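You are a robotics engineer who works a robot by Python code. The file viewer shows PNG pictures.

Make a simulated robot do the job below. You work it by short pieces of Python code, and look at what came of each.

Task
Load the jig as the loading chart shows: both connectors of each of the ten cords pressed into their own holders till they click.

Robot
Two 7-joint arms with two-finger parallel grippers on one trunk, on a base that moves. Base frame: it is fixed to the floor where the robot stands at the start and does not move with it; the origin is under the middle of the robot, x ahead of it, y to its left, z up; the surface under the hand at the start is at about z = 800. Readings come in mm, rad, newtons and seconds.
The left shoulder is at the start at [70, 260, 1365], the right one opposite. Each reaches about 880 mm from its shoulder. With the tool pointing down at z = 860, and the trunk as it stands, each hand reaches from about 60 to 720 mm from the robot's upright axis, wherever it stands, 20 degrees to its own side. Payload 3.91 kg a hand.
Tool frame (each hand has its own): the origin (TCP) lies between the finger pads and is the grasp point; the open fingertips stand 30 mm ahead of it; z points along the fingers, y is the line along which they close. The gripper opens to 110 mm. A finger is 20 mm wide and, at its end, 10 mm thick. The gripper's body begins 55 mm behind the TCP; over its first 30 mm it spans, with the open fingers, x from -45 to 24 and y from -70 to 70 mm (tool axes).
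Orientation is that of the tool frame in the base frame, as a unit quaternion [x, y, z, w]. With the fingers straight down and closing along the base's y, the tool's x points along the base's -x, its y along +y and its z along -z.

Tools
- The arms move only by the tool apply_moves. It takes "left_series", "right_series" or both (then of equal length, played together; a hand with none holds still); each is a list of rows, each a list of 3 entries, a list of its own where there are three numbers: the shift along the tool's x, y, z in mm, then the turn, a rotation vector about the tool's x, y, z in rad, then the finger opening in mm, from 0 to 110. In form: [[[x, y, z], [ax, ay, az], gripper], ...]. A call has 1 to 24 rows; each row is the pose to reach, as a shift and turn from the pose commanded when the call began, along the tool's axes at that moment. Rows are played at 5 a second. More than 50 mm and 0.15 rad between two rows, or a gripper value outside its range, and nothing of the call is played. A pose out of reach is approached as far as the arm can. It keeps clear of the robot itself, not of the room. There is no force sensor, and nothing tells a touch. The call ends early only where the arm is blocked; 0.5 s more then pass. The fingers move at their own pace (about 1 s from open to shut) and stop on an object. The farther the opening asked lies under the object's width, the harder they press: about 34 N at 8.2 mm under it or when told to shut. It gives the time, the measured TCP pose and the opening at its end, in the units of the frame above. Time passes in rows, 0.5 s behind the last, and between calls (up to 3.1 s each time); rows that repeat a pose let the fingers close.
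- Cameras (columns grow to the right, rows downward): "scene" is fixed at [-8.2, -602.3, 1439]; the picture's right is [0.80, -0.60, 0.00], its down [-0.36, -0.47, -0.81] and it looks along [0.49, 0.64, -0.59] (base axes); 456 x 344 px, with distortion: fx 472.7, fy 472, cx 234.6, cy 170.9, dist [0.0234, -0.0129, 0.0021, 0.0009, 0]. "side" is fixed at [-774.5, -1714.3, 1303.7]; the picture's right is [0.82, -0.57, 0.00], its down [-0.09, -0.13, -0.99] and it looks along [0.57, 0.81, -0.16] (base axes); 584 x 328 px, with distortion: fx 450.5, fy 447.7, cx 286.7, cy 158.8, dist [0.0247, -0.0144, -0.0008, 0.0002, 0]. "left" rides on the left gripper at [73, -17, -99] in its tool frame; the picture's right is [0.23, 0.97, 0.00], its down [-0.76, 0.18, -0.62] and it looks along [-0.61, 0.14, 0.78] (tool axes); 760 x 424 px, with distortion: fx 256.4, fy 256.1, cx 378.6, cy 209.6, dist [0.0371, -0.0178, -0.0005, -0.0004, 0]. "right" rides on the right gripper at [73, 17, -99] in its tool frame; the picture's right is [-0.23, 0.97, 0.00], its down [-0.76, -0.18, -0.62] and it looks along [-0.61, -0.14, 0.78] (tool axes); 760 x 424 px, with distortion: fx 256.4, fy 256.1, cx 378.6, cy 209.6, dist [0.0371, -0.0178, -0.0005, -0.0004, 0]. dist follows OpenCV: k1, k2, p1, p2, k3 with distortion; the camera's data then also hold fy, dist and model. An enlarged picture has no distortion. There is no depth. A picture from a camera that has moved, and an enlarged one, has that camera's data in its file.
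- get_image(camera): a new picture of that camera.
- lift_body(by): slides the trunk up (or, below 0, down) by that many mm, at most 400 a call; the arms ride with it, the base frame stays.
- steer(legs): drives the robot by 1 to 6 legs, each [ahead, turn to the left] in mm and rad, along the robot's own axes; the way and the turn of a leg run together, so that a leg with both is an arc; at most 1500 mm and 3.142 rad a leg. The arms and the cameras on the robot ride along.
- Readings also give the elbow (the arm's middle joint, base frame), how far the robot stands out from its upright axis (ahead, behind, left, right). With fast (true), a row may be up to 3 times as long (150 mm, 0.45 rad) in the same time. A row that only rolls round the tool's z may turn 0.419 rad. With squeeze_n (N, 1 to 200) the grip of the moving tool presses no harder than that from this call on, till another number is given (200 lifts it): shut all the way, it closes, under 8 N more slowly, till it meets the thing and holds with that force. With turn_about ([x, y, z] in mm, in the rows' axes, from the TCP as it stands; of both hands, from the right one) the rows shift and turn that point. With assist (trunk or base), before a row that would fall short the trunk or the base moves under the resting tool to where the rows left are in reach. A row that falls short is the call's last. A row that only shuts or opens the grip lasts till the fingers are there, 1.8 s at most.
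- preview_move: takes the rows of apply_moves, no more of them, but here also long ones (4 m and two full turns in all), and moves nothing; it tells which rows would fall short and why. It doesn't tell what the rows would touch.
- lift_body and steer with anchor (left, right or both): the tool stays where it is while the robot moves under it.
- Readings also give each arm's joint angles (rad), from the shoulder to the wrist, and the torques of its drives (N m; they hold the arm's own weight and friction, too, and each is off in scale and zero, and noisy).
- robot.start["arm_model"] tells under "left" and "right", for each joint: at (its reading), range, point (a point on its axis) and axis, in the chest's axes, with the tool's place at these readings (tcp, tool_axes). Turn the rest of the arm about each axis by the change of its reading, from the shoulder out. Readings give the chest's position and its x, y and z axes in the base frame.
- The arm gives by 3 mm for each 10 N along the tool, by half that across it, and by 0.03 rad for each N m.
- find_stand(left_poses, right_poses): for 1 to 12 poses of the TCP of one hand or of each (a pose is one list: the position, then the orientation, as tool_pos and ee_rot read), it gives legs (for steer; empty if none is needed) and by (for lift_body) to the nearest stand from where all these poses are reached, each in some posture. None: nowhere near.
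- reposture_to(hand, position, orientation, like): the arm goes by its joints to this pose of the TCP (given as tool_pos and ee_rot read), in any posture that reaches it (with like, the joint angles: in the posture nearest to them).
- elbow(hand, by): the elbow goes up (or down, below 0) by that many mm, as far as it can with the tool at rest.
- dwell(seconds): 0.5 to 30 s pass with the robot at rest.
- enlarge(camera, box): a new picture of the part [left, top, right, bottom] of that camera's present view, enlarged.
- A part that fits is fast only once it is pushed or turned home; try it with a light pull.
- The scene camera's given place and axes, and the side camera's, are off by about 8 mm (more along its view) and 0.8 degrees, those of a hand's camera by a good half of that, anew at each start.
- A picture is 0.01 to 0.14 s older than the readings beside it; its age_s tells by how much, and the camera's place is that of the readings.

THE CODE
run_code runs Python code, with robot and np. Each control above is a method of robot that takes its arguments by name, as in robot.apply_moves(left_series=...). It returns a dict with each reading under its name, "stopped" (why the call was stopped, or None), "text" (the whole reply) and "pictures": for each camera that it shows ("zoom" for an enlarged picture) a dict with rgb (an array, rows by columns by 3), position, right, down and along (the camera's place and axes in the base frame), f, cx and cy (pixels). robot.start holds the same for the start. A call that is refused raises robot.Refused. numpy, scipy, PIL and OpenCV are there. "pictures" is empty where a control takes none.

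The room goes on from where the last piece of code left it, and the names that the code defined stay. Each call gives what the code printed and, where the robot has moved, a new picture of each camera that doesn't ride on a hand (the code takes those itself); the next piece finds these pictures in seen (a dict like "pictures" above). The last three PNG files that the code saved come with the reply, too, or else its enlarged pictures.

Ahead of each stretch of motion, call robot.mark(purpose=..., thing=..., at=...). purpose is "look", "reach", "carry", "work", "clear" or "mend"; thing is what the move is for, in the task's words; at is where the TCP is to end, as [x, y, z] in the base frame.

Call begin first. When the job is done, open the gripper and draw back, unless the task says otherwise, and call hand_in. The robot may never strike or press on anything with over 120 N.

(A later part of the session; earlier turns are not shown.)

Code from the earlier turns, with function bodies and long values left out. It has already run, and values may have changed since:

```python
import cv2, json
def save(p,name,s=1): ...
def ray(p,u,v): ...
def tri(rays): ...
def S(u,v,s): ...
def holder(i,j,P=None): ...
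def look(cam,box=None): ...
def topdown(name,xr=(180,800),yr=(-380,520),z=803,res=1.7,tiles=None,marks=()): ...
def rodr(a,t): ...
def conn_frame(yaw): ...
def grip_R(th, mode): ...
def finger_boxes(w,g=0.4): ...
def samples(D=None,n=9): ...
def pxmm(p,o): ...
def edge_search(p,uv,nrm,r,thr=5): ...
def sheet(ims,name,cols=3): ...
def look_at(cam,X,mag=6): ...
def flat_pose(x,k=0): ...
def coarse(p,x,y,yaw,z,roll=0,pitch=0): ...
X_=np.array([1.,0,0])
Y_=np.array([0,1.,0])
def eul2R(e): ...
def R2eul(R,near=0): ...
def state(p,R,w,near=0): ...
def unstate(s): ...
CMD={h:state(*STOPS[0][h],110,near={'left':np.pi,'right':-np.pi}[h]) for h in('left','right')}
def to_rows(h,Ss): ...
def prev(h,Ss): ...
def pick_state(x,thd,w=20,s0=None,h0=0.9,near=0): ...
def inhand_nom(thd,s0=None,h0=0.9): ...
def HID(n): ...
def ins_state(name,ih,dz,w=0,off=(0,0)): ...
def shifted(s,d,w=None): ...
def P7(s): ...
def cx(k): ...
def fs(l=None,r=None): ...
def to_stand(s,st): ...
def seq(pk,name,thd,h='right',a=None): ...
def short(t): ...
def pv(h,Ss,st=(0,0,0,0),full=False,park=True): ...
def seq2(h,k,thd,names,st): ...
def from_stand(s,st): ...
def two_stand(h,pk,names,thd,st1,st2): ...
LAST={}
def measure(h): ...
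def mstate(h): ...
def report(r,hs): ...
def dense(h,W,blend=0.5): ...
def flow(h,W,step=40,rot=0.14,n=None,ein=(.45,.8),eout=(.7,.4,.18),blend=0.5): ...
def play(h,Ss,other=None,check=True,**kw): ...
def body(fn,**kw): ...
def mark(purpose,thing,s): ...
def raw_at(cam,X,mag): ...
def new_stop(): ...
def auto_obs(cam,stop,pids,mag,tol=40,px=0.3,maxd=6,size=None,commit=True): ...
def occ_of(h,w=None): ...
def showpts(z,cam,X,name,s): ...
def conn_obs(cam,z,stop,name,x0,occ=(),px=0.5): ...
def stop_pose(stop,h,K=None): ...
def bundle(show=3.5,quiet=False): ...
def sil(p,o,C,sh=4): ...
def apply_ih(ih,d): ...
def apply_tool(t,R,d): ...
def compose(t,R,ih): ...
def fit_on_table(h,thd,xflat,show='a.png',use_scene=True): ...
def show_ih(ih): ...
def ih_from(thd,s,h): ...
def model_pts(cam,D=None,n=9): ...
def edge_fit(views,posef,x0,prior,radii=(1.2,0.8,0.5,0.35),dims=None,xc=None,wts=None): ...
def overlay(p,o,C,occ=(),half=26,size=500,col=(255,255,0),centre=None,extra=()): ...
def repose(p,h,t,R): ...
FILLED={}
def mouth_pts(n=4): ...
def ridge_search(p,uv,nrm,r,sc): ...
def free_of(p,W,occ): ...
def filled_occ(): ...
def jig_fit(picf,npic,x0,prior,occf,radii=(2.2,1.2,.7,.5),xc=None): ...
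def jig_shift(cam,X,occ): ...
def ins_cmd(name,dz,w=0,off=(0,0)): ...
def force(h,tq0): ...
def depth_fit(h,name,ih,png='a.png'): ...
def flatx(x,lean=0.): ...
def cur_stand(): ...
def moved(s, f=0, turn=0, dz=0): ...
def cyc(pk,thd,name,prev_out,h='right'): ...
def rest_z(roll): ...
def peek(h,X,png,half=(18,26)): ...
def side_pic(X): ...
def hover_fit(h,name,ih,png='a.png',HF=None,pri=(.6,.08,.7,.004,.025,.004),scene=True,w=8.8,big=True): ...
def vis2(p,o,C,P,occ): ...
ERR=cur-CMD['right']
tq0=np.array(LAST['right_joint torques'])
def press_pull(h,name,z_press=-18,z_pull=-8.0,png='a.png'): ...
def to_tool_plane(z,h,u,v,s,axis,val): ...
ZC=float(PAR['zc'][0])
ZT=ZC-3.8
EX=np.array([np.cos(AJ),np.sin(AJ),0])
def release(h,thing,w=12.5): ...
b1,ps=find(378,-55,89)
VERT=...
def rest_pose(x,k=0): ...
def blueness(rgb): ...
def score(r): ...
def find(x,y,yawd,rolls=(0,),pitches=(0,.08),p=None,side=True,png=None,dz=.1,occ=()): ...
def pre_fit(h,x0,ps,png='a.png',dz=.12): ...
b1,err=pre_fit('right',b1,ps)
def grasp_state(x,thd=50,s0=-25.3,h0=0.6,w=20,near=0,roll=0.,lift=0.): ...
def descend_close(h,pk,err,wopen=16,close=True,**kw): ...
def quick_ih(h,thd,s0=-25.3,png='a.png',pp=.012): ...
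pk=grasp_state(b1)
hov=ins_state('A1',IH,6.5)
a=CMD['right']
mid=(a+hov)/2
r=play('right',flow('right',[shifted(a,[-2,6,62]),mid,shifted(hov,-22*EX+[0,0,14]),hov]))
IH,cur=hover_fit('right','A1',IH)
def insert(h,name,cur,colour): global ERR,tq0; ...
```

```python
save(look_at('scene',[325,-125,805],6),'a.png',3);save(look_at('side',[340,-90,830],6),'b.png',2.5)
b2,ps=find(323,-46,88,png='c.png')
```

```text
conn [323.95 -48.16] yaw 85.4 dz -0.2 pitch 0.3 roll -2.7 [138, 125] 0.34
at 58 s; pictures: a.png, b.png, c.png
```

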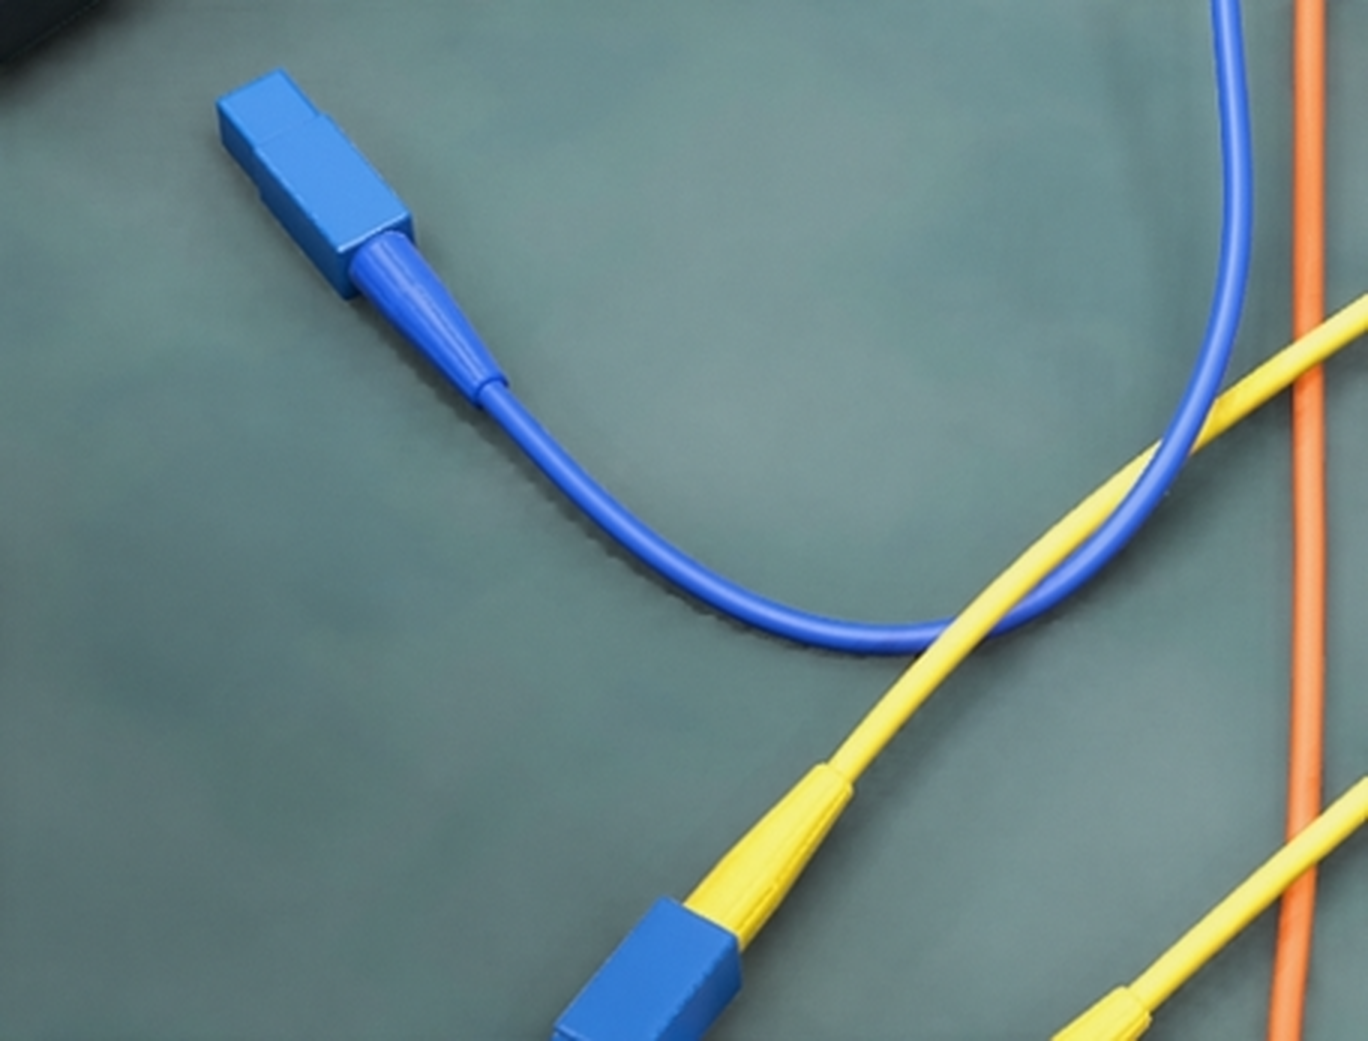

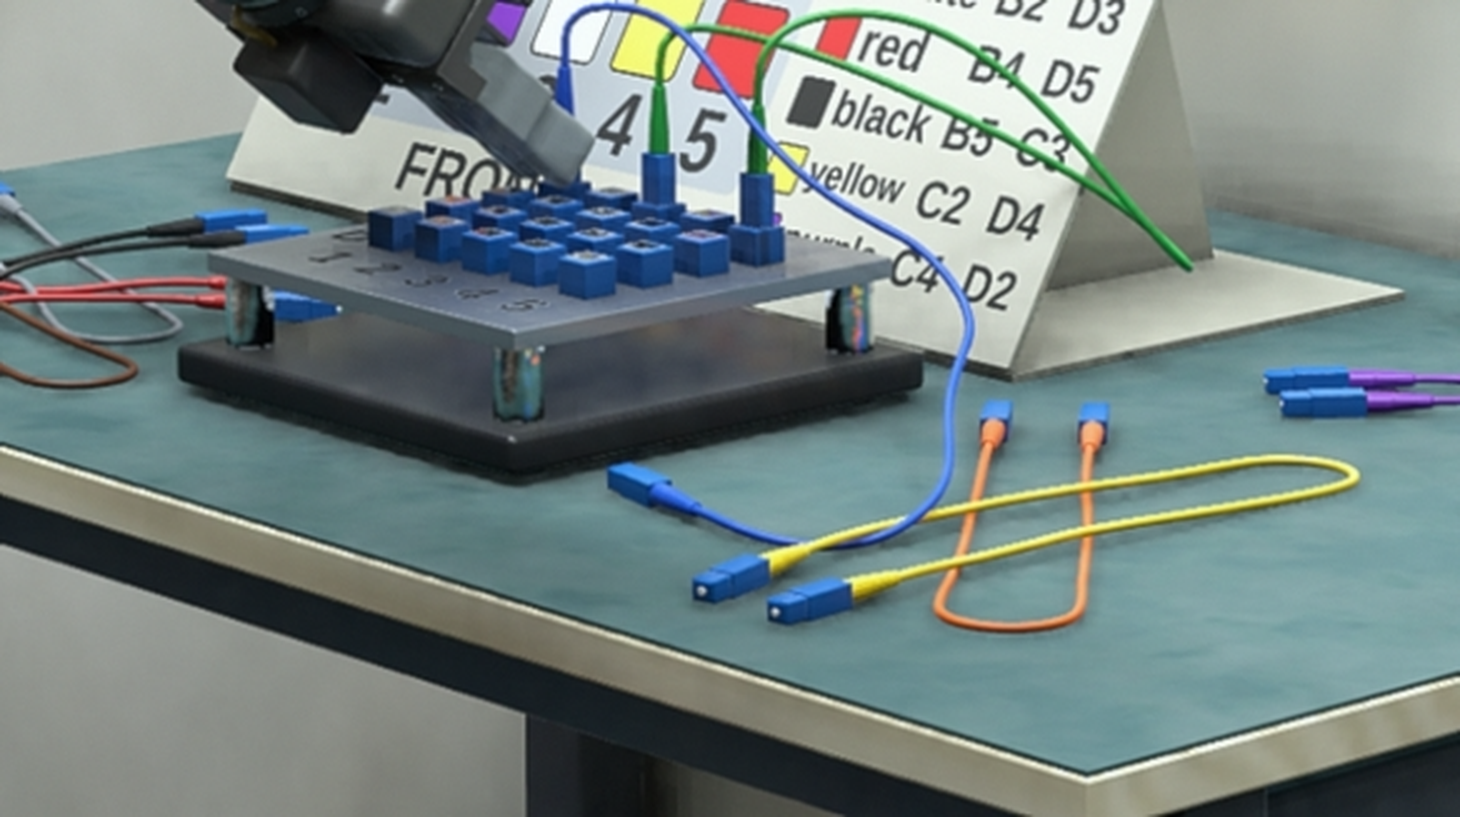

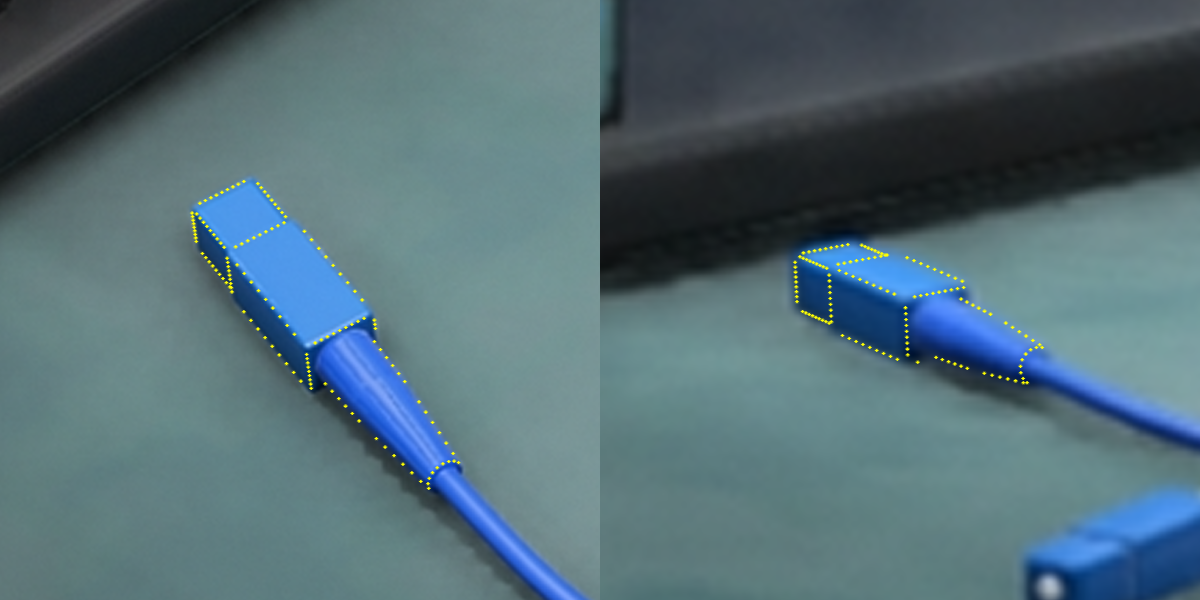

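```python
out=release('right','blue connector in A1')
pk=grasp_state(b2);pre=shifted(pk,[0,0,20])
mark('reach','blue cord, second connector',pre)
m=(out+pre)/2;m[:3]=[325,20,915]
r=play('right',flow('right',[out,m,shifted(pk,[0,0,55]),pre],ein=(.25,.5,.8)))
b2,err=pre_fit('right',b2,ps)
```

```text
t=58.9 right tip [407.97 113.53 868.19] err [ 2.77  0.05 -2.51] [-0.0016, -0.0073, 0.0028] w 13.0 q [ 1.57 -0.31 -2.25  1.53 -1.34 -0.78  0.57] chest 1240.5
t=63.8 right tip [322.17 -65.45 823.91] err [-0.35  0.27 -2.9 ] [-0.0038, -0.0006, -0.0086] w 19.6 q [ 1.23  0.85 -1.84  1.99 -0.46 -0.22  1.2 ] chest 1243.0
conn [323.94 -48.19] yaw 85.4 dz -0.2 pitch 0.4 roll -3.3 tool corr [ 0.66 -0.06  0.42] [131, 139] 0.34
err [ 0.31  0.21 -2.48] [-0.0075, -0.0006, -0.0099]
at 64 s; pictures: scene, side, a.png
```

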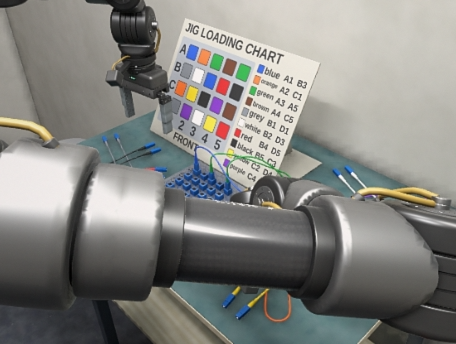

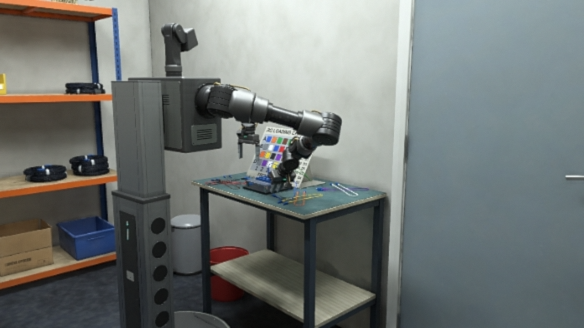

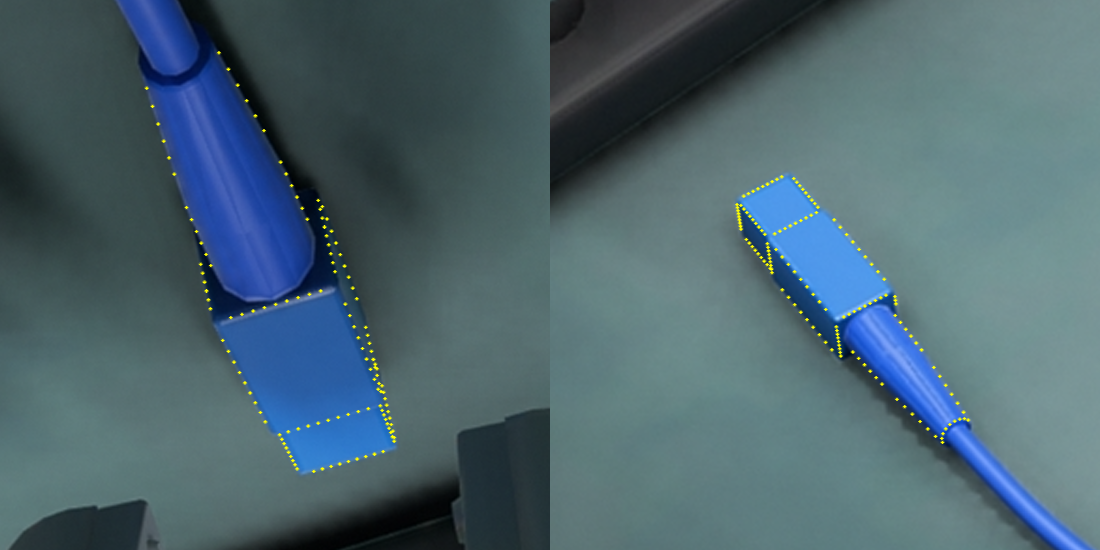

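```python
grasp_state.__defaults__=(50,-24.4,0.9,20,0,0.,0.);quick_ih.__defaults__=(-25.2,'a.png',.012)
pk=grasp_state(b2);mark('reach','blue cord, second connector',pk)
r=descend_close('right',pk,err);print((mstate('right')-pk)[:6])
IH=quick_ih('right',50,png='c.png');assert 7.3<r['right_gripper_width']<9
hov=ins_state('B3',IH,6.5);a=CMD['right'];mark('carry','blue cord, second connector',hov)
W=[shifted(a,[-8,-4,20]),np.array([250,-85,832,-1.1,-0.6,0,0]),np.array([238,-15,850,-0.8,-0.35,0,0])]
r=play('right',flow('right',W,step=26,eout=(.7,.4)))
save(look_at('side',[320,-70,840],5),'a.png',2.5);save(look('right'),'b.png',2)
```

```text
t=65.5 right tip [323.08 -63.84 807.16] err [ 0.78  1.22 -2.46] [-0.0032, -0.0035, -0.0036] w 7.8 q [ 1.19  0.84 -1.84  1.96 -0.43 -0.22  1.14] chest 1243.0
[ 0.47  1.02  0.02  0.   -0.    0.01]
in hand [52] 0.3 slant 53.59 deg, finger corner s -25.87 h 1.43, nose y 0.42, yaw 1.11 roll 0.04
t=67.7 right tip [240.03 -15.72 848.44] err [ 2.03 -0.72 -1.56] [-0.0055, -0.0008, -0.0062] w 7.8 q [ 1.52  0.4  -1.95  1.98 -0.92 -0.01  1.02] chest 1240.9
at 68 s; pictures: scene, side, c.png, a.png, b.png
```

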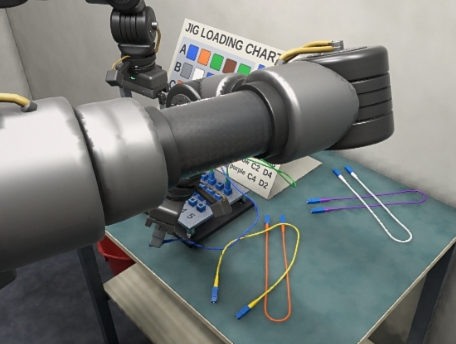

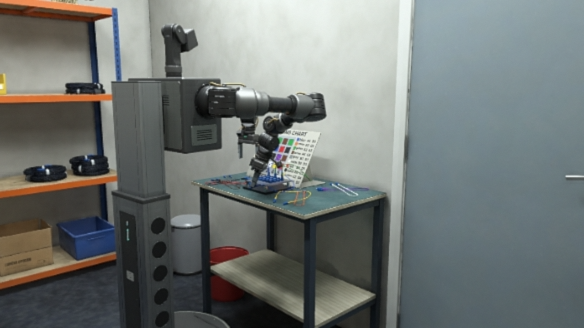

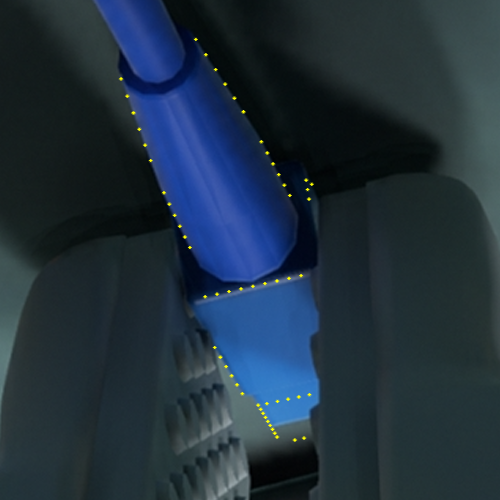

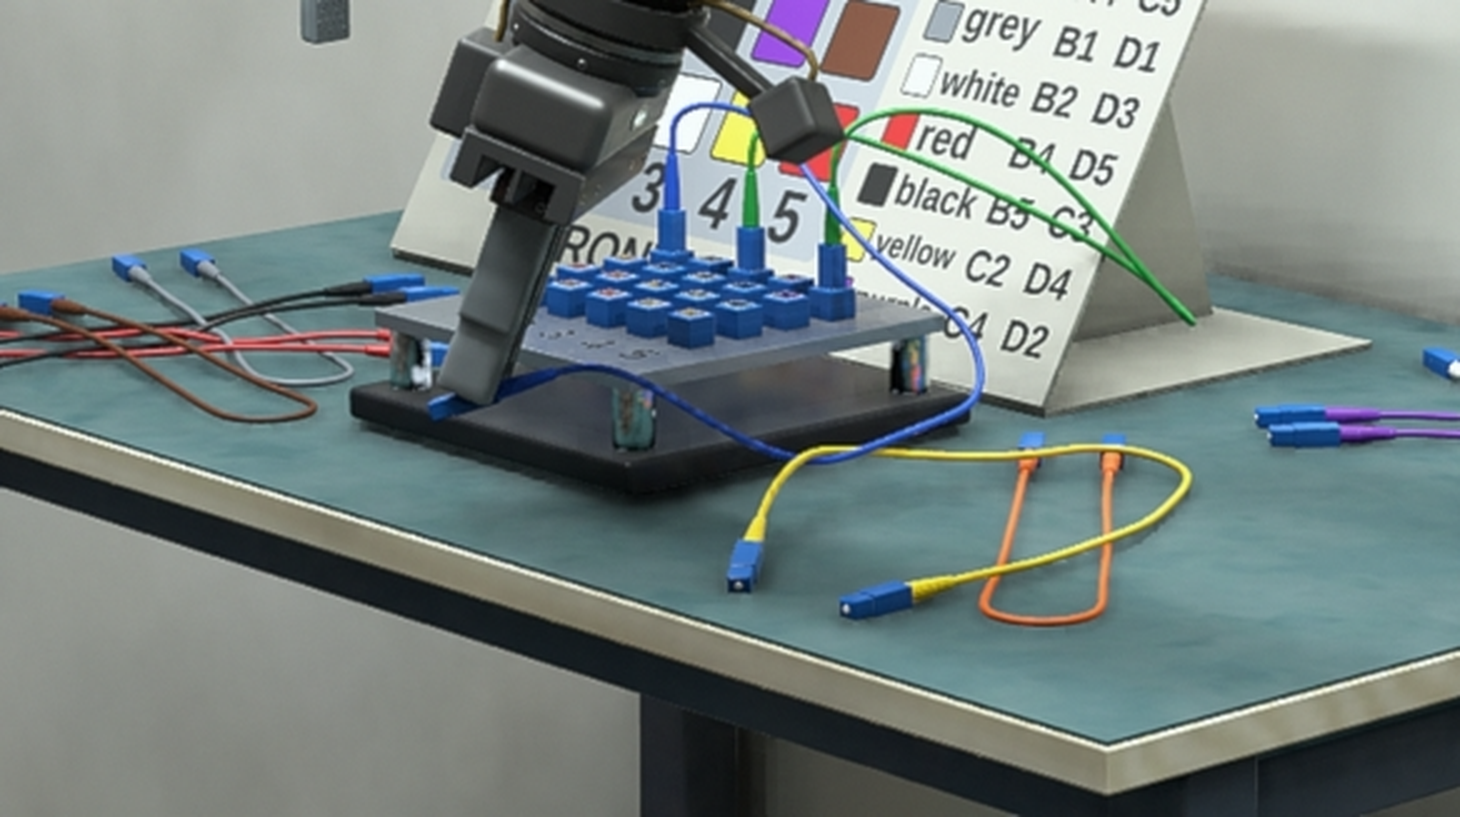

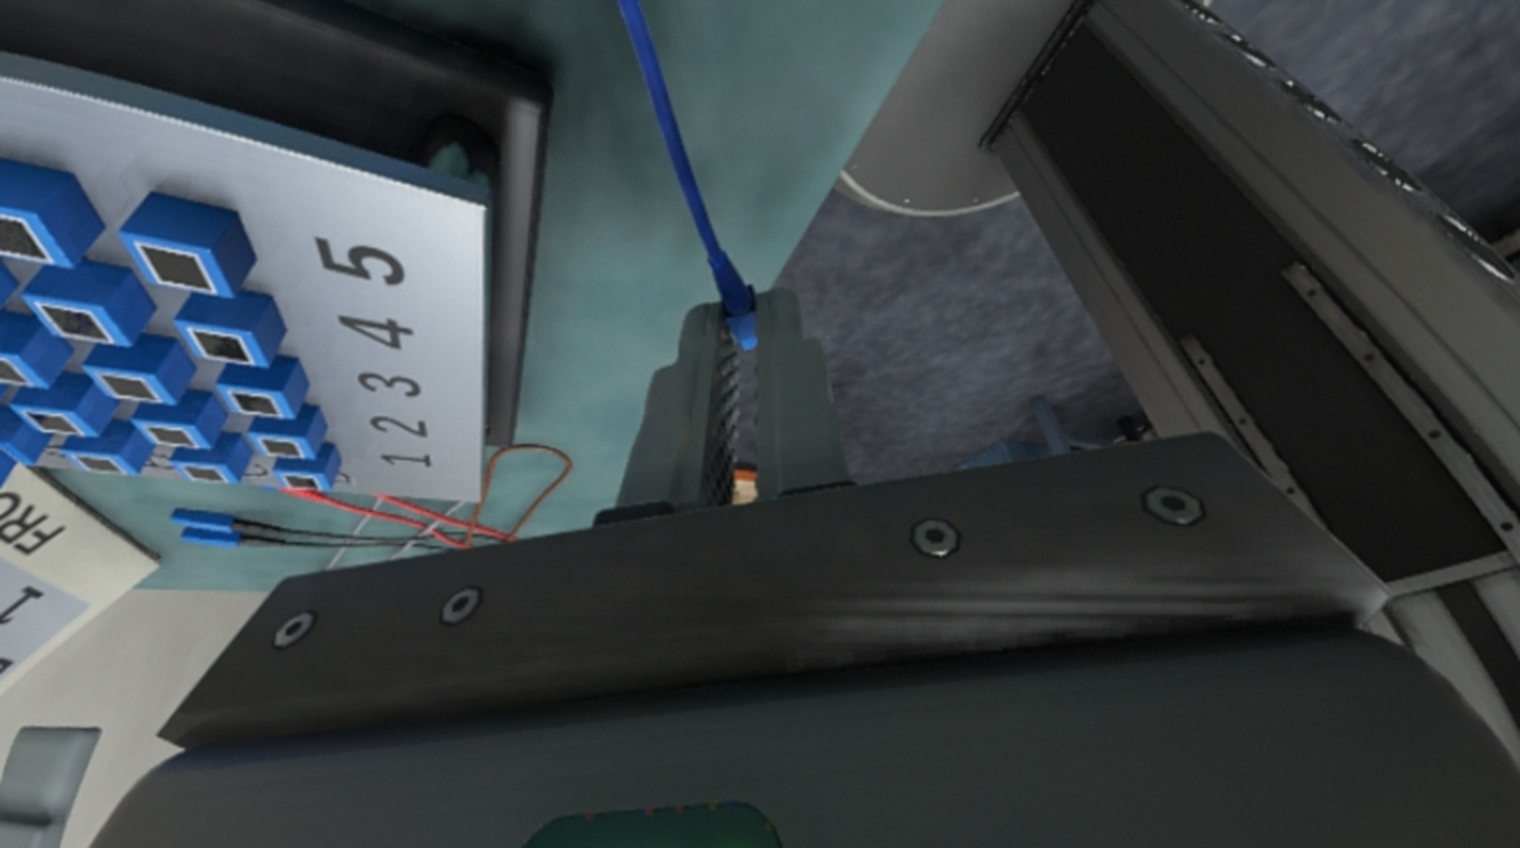

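```python
def quick_ih(h,thd,s0=-25.2,png='a.png',pp=.012,base=None):
    t,R=measure(h);oc=[(t,R,finger_boxes(8.8,.3))];best=None;ih0=base or inhand_nom(thd,s0,0.6);X=compose(t,R,ih0)[0]+compose(t,R,ih0)[1]@[-26,0,0];ph=look_at(h,X,5.2)
    pr=np.array([.6,.05,.8,.002,pp,.002])
    for dh in(0,.8,-.8,-1.6):
        r=edge_fit([(ph,oc)],lambda x,k:compose(t,R,apply_ih(ih0,x)),[0,0,dh,0,0,0],pr,radii=(1.0,.7,.5,.35,.25),xc=np.zeros(6))
        sc=score(r)/(1+0.02*((r[0]/pr)**2).sum())
        if best is None or sc>best[0]: best=sc,r
    x,sd,n,m=best[1];ih=apply_ih(ih0,x);print('in hand',n,round(m,2),end='');show_ih(ih)
    if png: sheet([overlay(ph,*compose(t,R,ih),oc,half=19,size=500,centre=X)],png)
    return ih
IH=quick_ih('right',50,png='c.png')
hov=ins_state('B3',IH,6.5);a=CMD['right'];mark('carry','blue cord, second connector',hov)
mid=(a+hov)/2;mid[:3]=[275,25,905]
r=play('right',flow('right',[mid,shifted(hov,-25*EX+[0,0,14]),hov]))
IH,cur=hover_fit('right','B3',IH)
```

```text
in hand [55] 0.34 slant 50.40 deg, finger corner s -25.02 h 1.22, nose y -0.12, yaw -0.23 roll -0.00
t=71.2 right tip [389.16  63.08 880.28] err [ 0.87 -0.06 -2.15] [-0.0057, -0.0069, -0.0007] w 7.8 q [ 1.7  -0.32 -2.38  1.79 -1.33 -0.72  0.84] chest 1238.5
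tool corr [-0.47 -0.04  0.19] [0.0011, -0.0014, -0.0001] [102, 61] 0.42
in hand d [-0.47 -0.02  0.15] [-0.001, -0.006, -0.004] depth 0.08 [57, 71, 44] 0.34 slant 50.77 deg, finger corner s -24.57 h 1.09, nose y -0.22, yaw -0.47 roll 0.03
NOSE from B3 ahead 0.04 left -0.05 up 4.92 | tilt about ahead 0.004 left 0.012 up -0.005
at 71 s; pictures: scene, side, c.png, a.png, b.png
```

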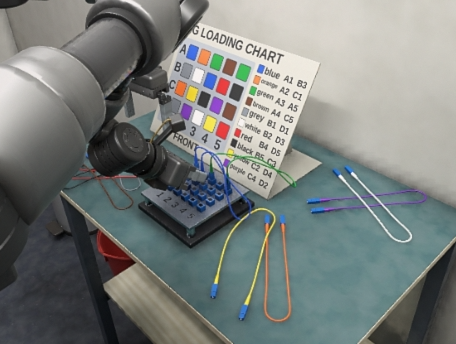

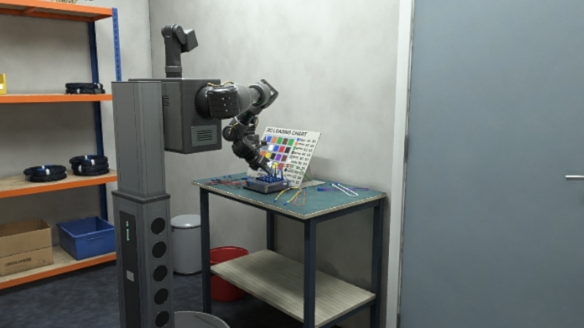

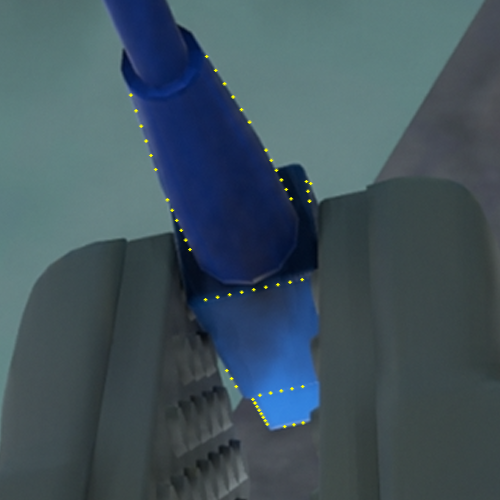

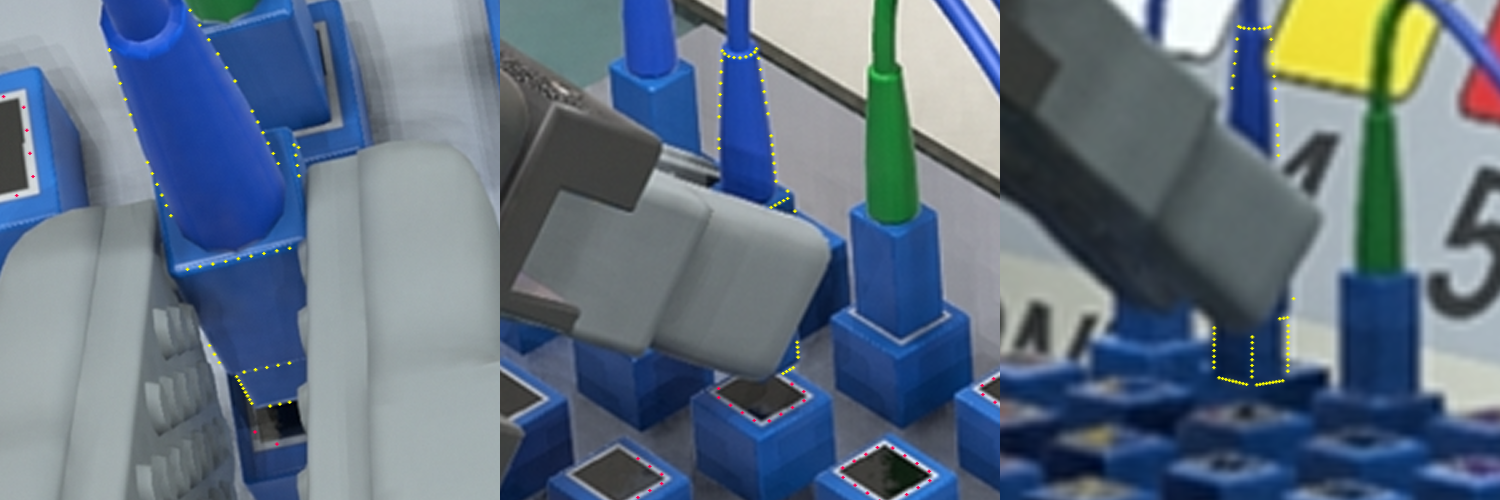

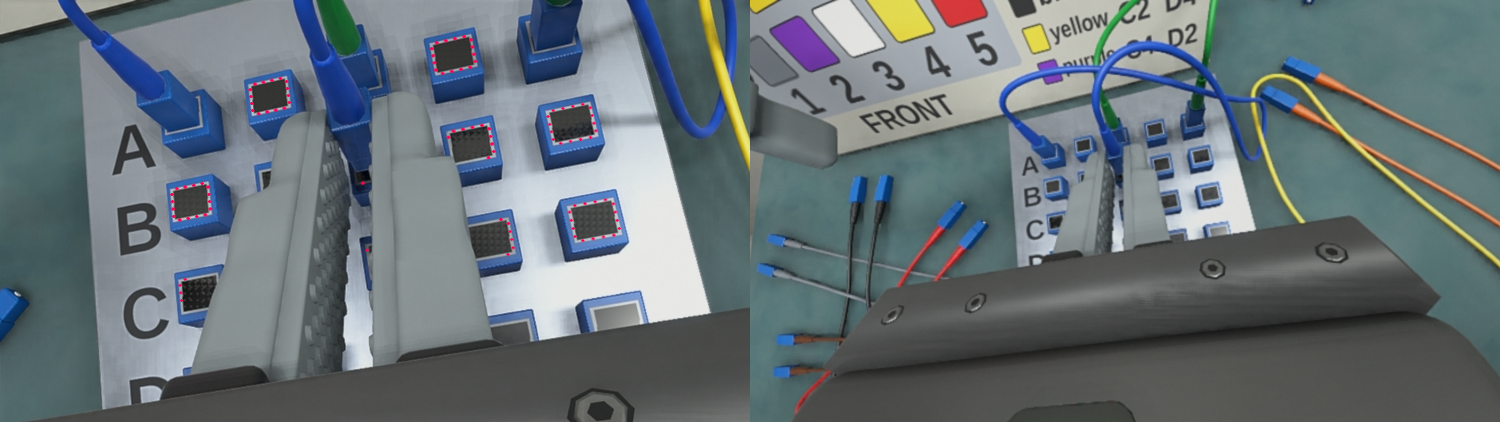

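```python
insert('right','B3',cur,'blue')
save(look('scene',[180,140,340,330]),'b.png',3);save(look_at('side',[380,-50,850],5),'c.png',2.5)
```

```text
t=72.7 right tip [388.8   63.8  870.95] err [ 0.76  0.58 -2.02] [-0.0004, -0.0006, 0.0042] w 7.8 q [ 1.65 -0.3  -2.36  1.77 -1.38 -0.78  0.83] chest 1238.0
force [-1.35 -1.6  -2.38]
nose from B3 ahead -0.16 left -0.03 up -3.26 | tilt 0.005 -0.006 0.004 [117, 61] 0.45 lag [-0.24 -0.15  1.22]
t=74.5 right tip [389.16  64.09 863.73] err [ 1.11  0.87 -5.73] [-0.003, -0.0117, 0.0029] w 7.8 q [ 1.63 -0.3  -2.36  1.75 -1.37 -0.78  0.82] chest 1237.3
force [-2.09 -0.2   6.11]
nose from B3 ahead 0.16 left 0.16 up -10.57 | tilt 0.006 0.003 0.003 [137, 63] 0.48 lag [ 0.21  0.08 -2.55]
SEATED B3
at 74 s; pictures: scene, side, a.png, b.png, c.png
```

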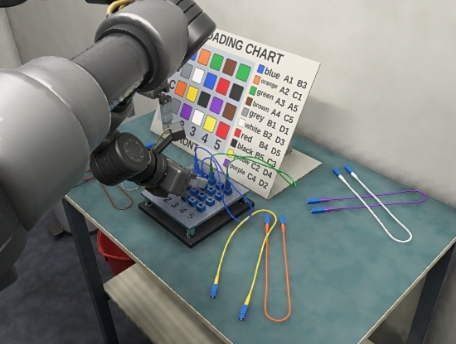

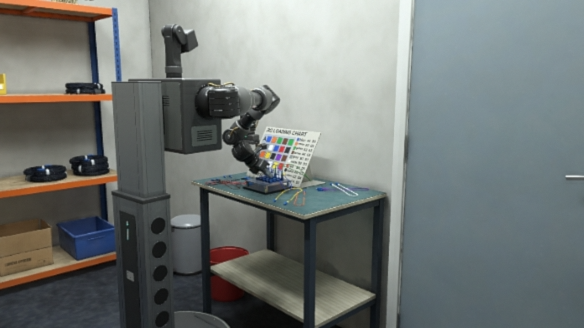

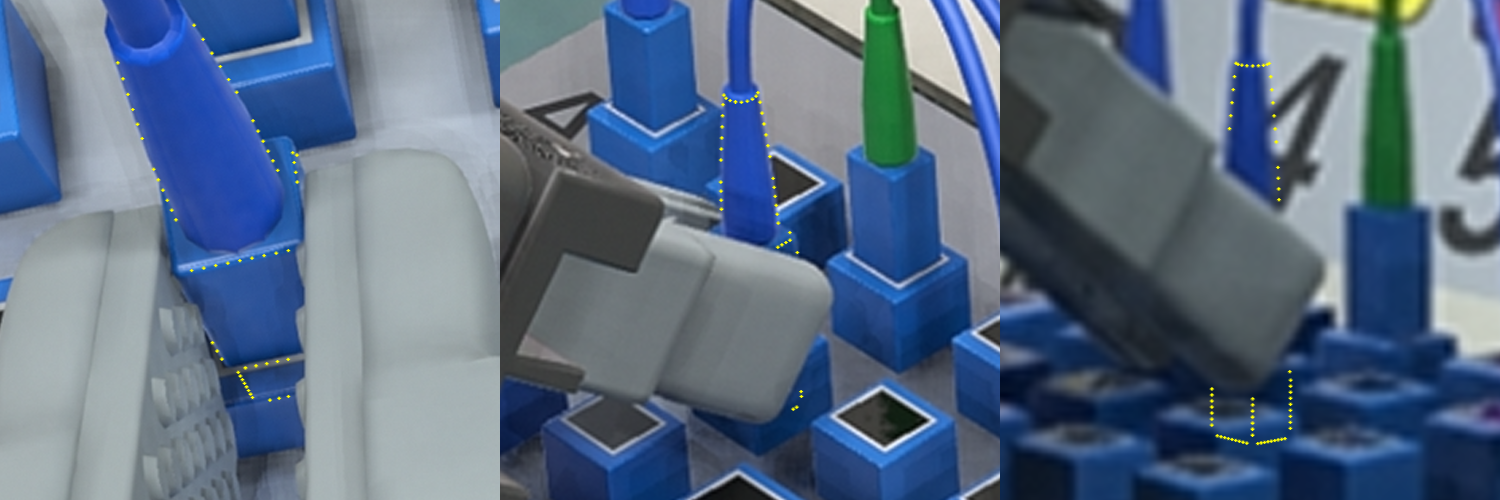

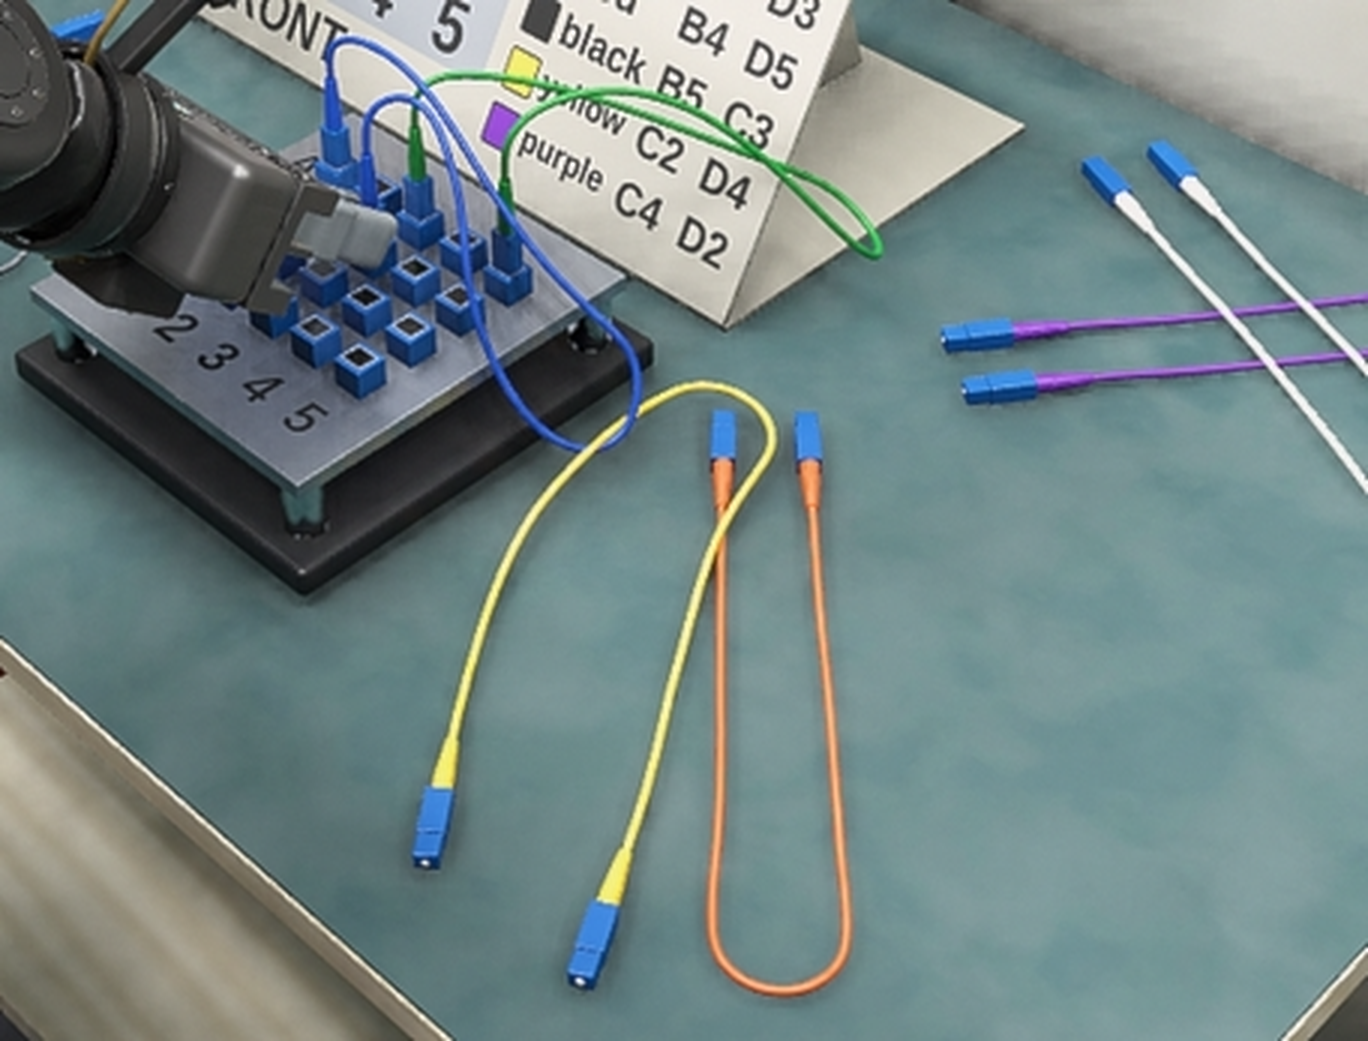

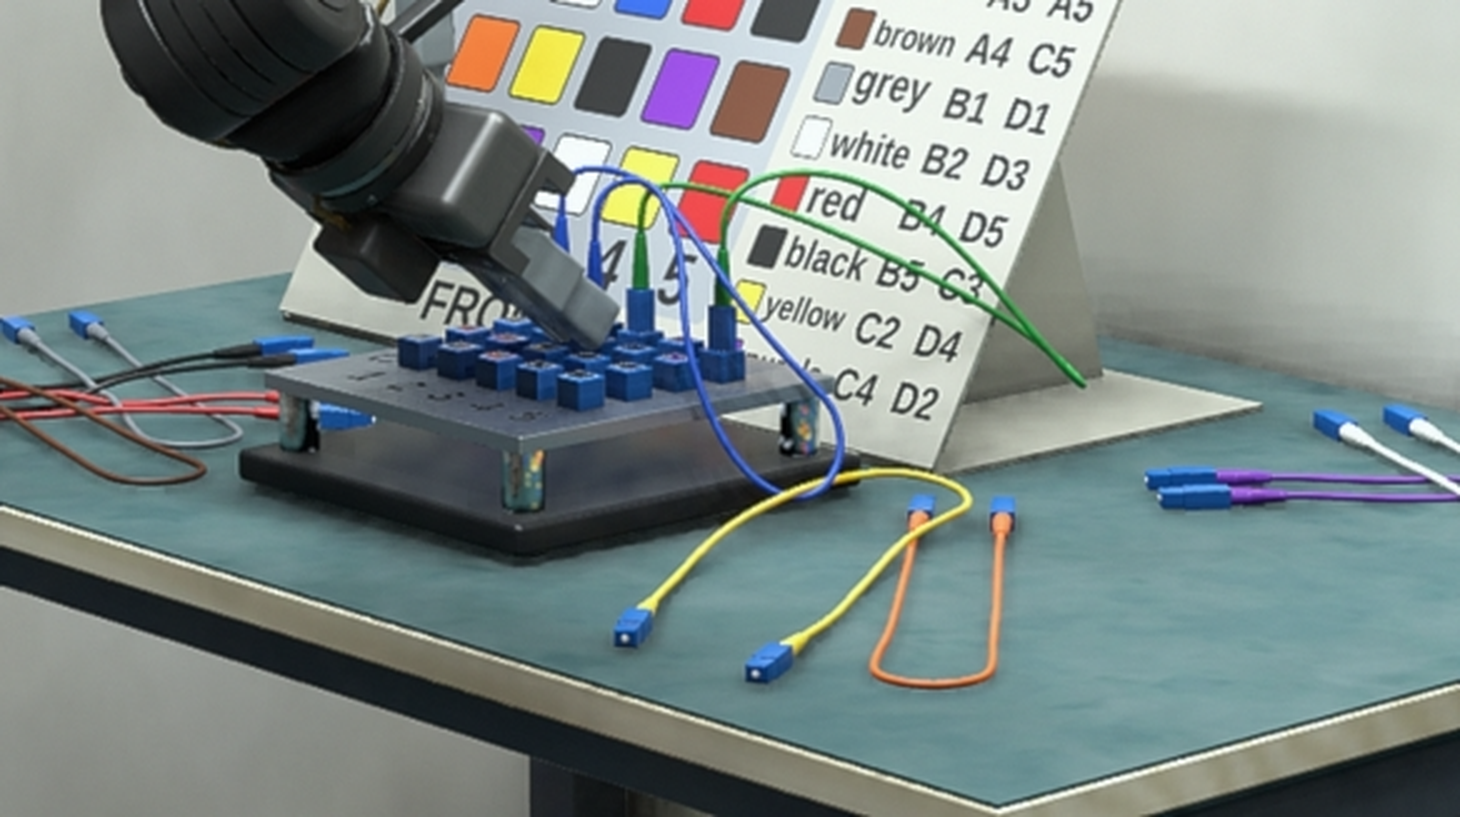

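```python
p1=look('scene',[180,140,340,330]);p2=look_at('side',[380,-50,850],5)
def epi(p1,u,v,s1,p2,poly,s2):
    r1=ray(p1,*S(u,v,s1));best=None;poly=np.array(poly,float)
    for a,b in zip(poly[:-1],poly[1:]):
        for t in np.linspace(0,1,30):
            X,e=tri([r1,ray(p2,*S(*(a+(b-a)*t),s2))])
            if best is None or e[0]<best[1]: best=X,e[0]
    return best
ypoly=[(655,603),(700,555),(760,508),(820,480),(880,470),(940,476),(968,493),(955,512),(915,535),(870,580),(800,640)]
for u,v in((500,580),(590,445),(700,385),(775,440),(722,530),(680,660)): print((u,v),epi(p1,u,v,3,p2,ypoly,2.5))
o2,ps=find(496,-63,50,png='a.png')
pk=grasp_state(o2);t,R=unstate(pk);print([ (t+R@c).round() for c in([24,70,-55],[24,-70,-55],[90,17,-99])])
```

```text
(500, 580) (array([356.08, -63.34, 803.89]), 0.04)
(590, 445) (array([416.52, -36.04, 813.49]), 0.02)
(700, 385) (array([468.06, -36.05, 814.59]), 0.02)
(775, 440) (array([469.96, -75.7 , 814.  ]), 0.28)
(722, 530) (array([ 408.55, -119.14,  838.31]), 0.1)
(680, 660) (array([ 349.98, -168.17,  854.99]), 0.13)
conn [495.11 -65.5 ] yaw 50.9 dz 0.3 pitch 0.3 roll -2.4 [136, 129] 0.36
[array([384., -91., 858.]), array([ 493., -179.,  858.]), array([ 376., -185.,  849.])]
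at 74 s; pictures: a.png
```

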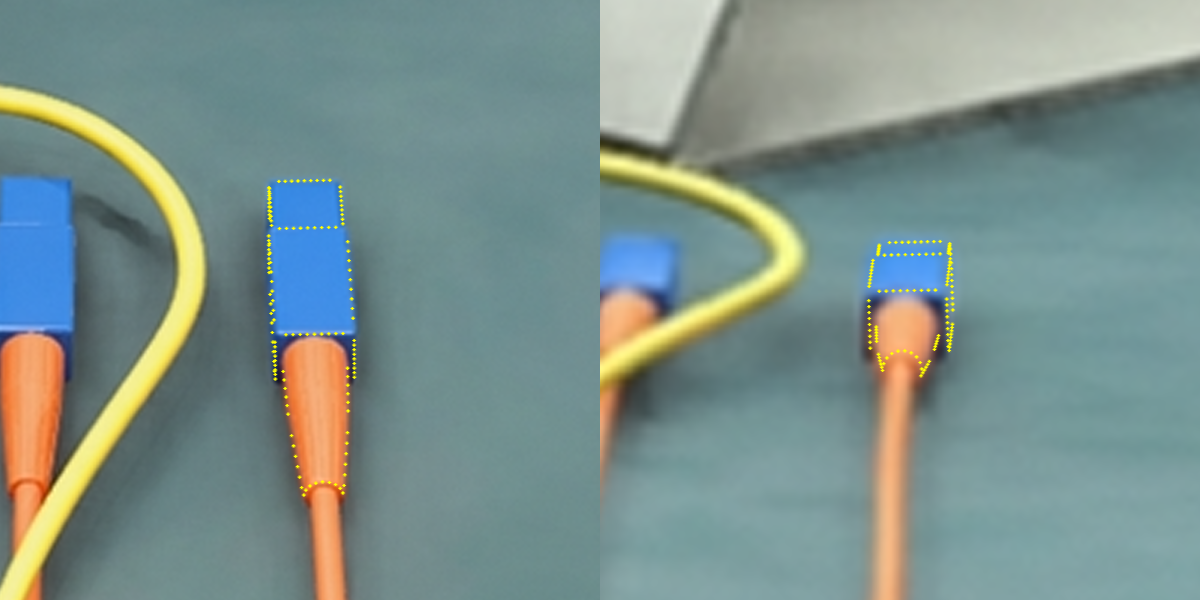

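```python
out=release('right','blue connector in B3',w=11.5)
pk=grasp_state(o2,w=16);side=rest_pose(o2)[1][:,1];pre=shifted(pk,[0,0,20]-8.5*side)
mark('reach','orange cord, first connector',pre)
m=(out+pre)/2;m[:3]=[365,-70,945]
r=play('right',flow('right',[out,m,shifted(pre,[0,0,45]),pre],ein=(.25,.5,.8)))
o2,err=pre_fit('right',o2,ps);save(look('right'),'b.png',2)
```

```text
t=75.2 right tip [390.59  64.85 866.65] err [ 2.55  1.64 -2.82] [-0.0029, -0.0063, -0.0017] w 11.7 q [ 1.64 -0.3  -2.36  1.75 -1.37 -0.77  0.82] chest 1238.1
t=81.7 right tip [491.54 -83.07 824.09] err [ 0.39  0.76 -3.87] [-0.0002, 0.0024, -0.008] w 15.8 q [ 1.34  0.74 -1.9   1.68 -0.39 -0.34  1.65] chest 1239.7
conn [495.17 -65.39] yaw 51.0 dz 0.3 pitch 0.2 roll -1.3 tool corr [ 0.42 -0.18  0.65] [116, 136] 0.35
err [ 0.8   0.58 -3.22] [-0.0036, 0.0041, -0.0068]
at 82 s; pictures: scene, side, a.png, b.png
```

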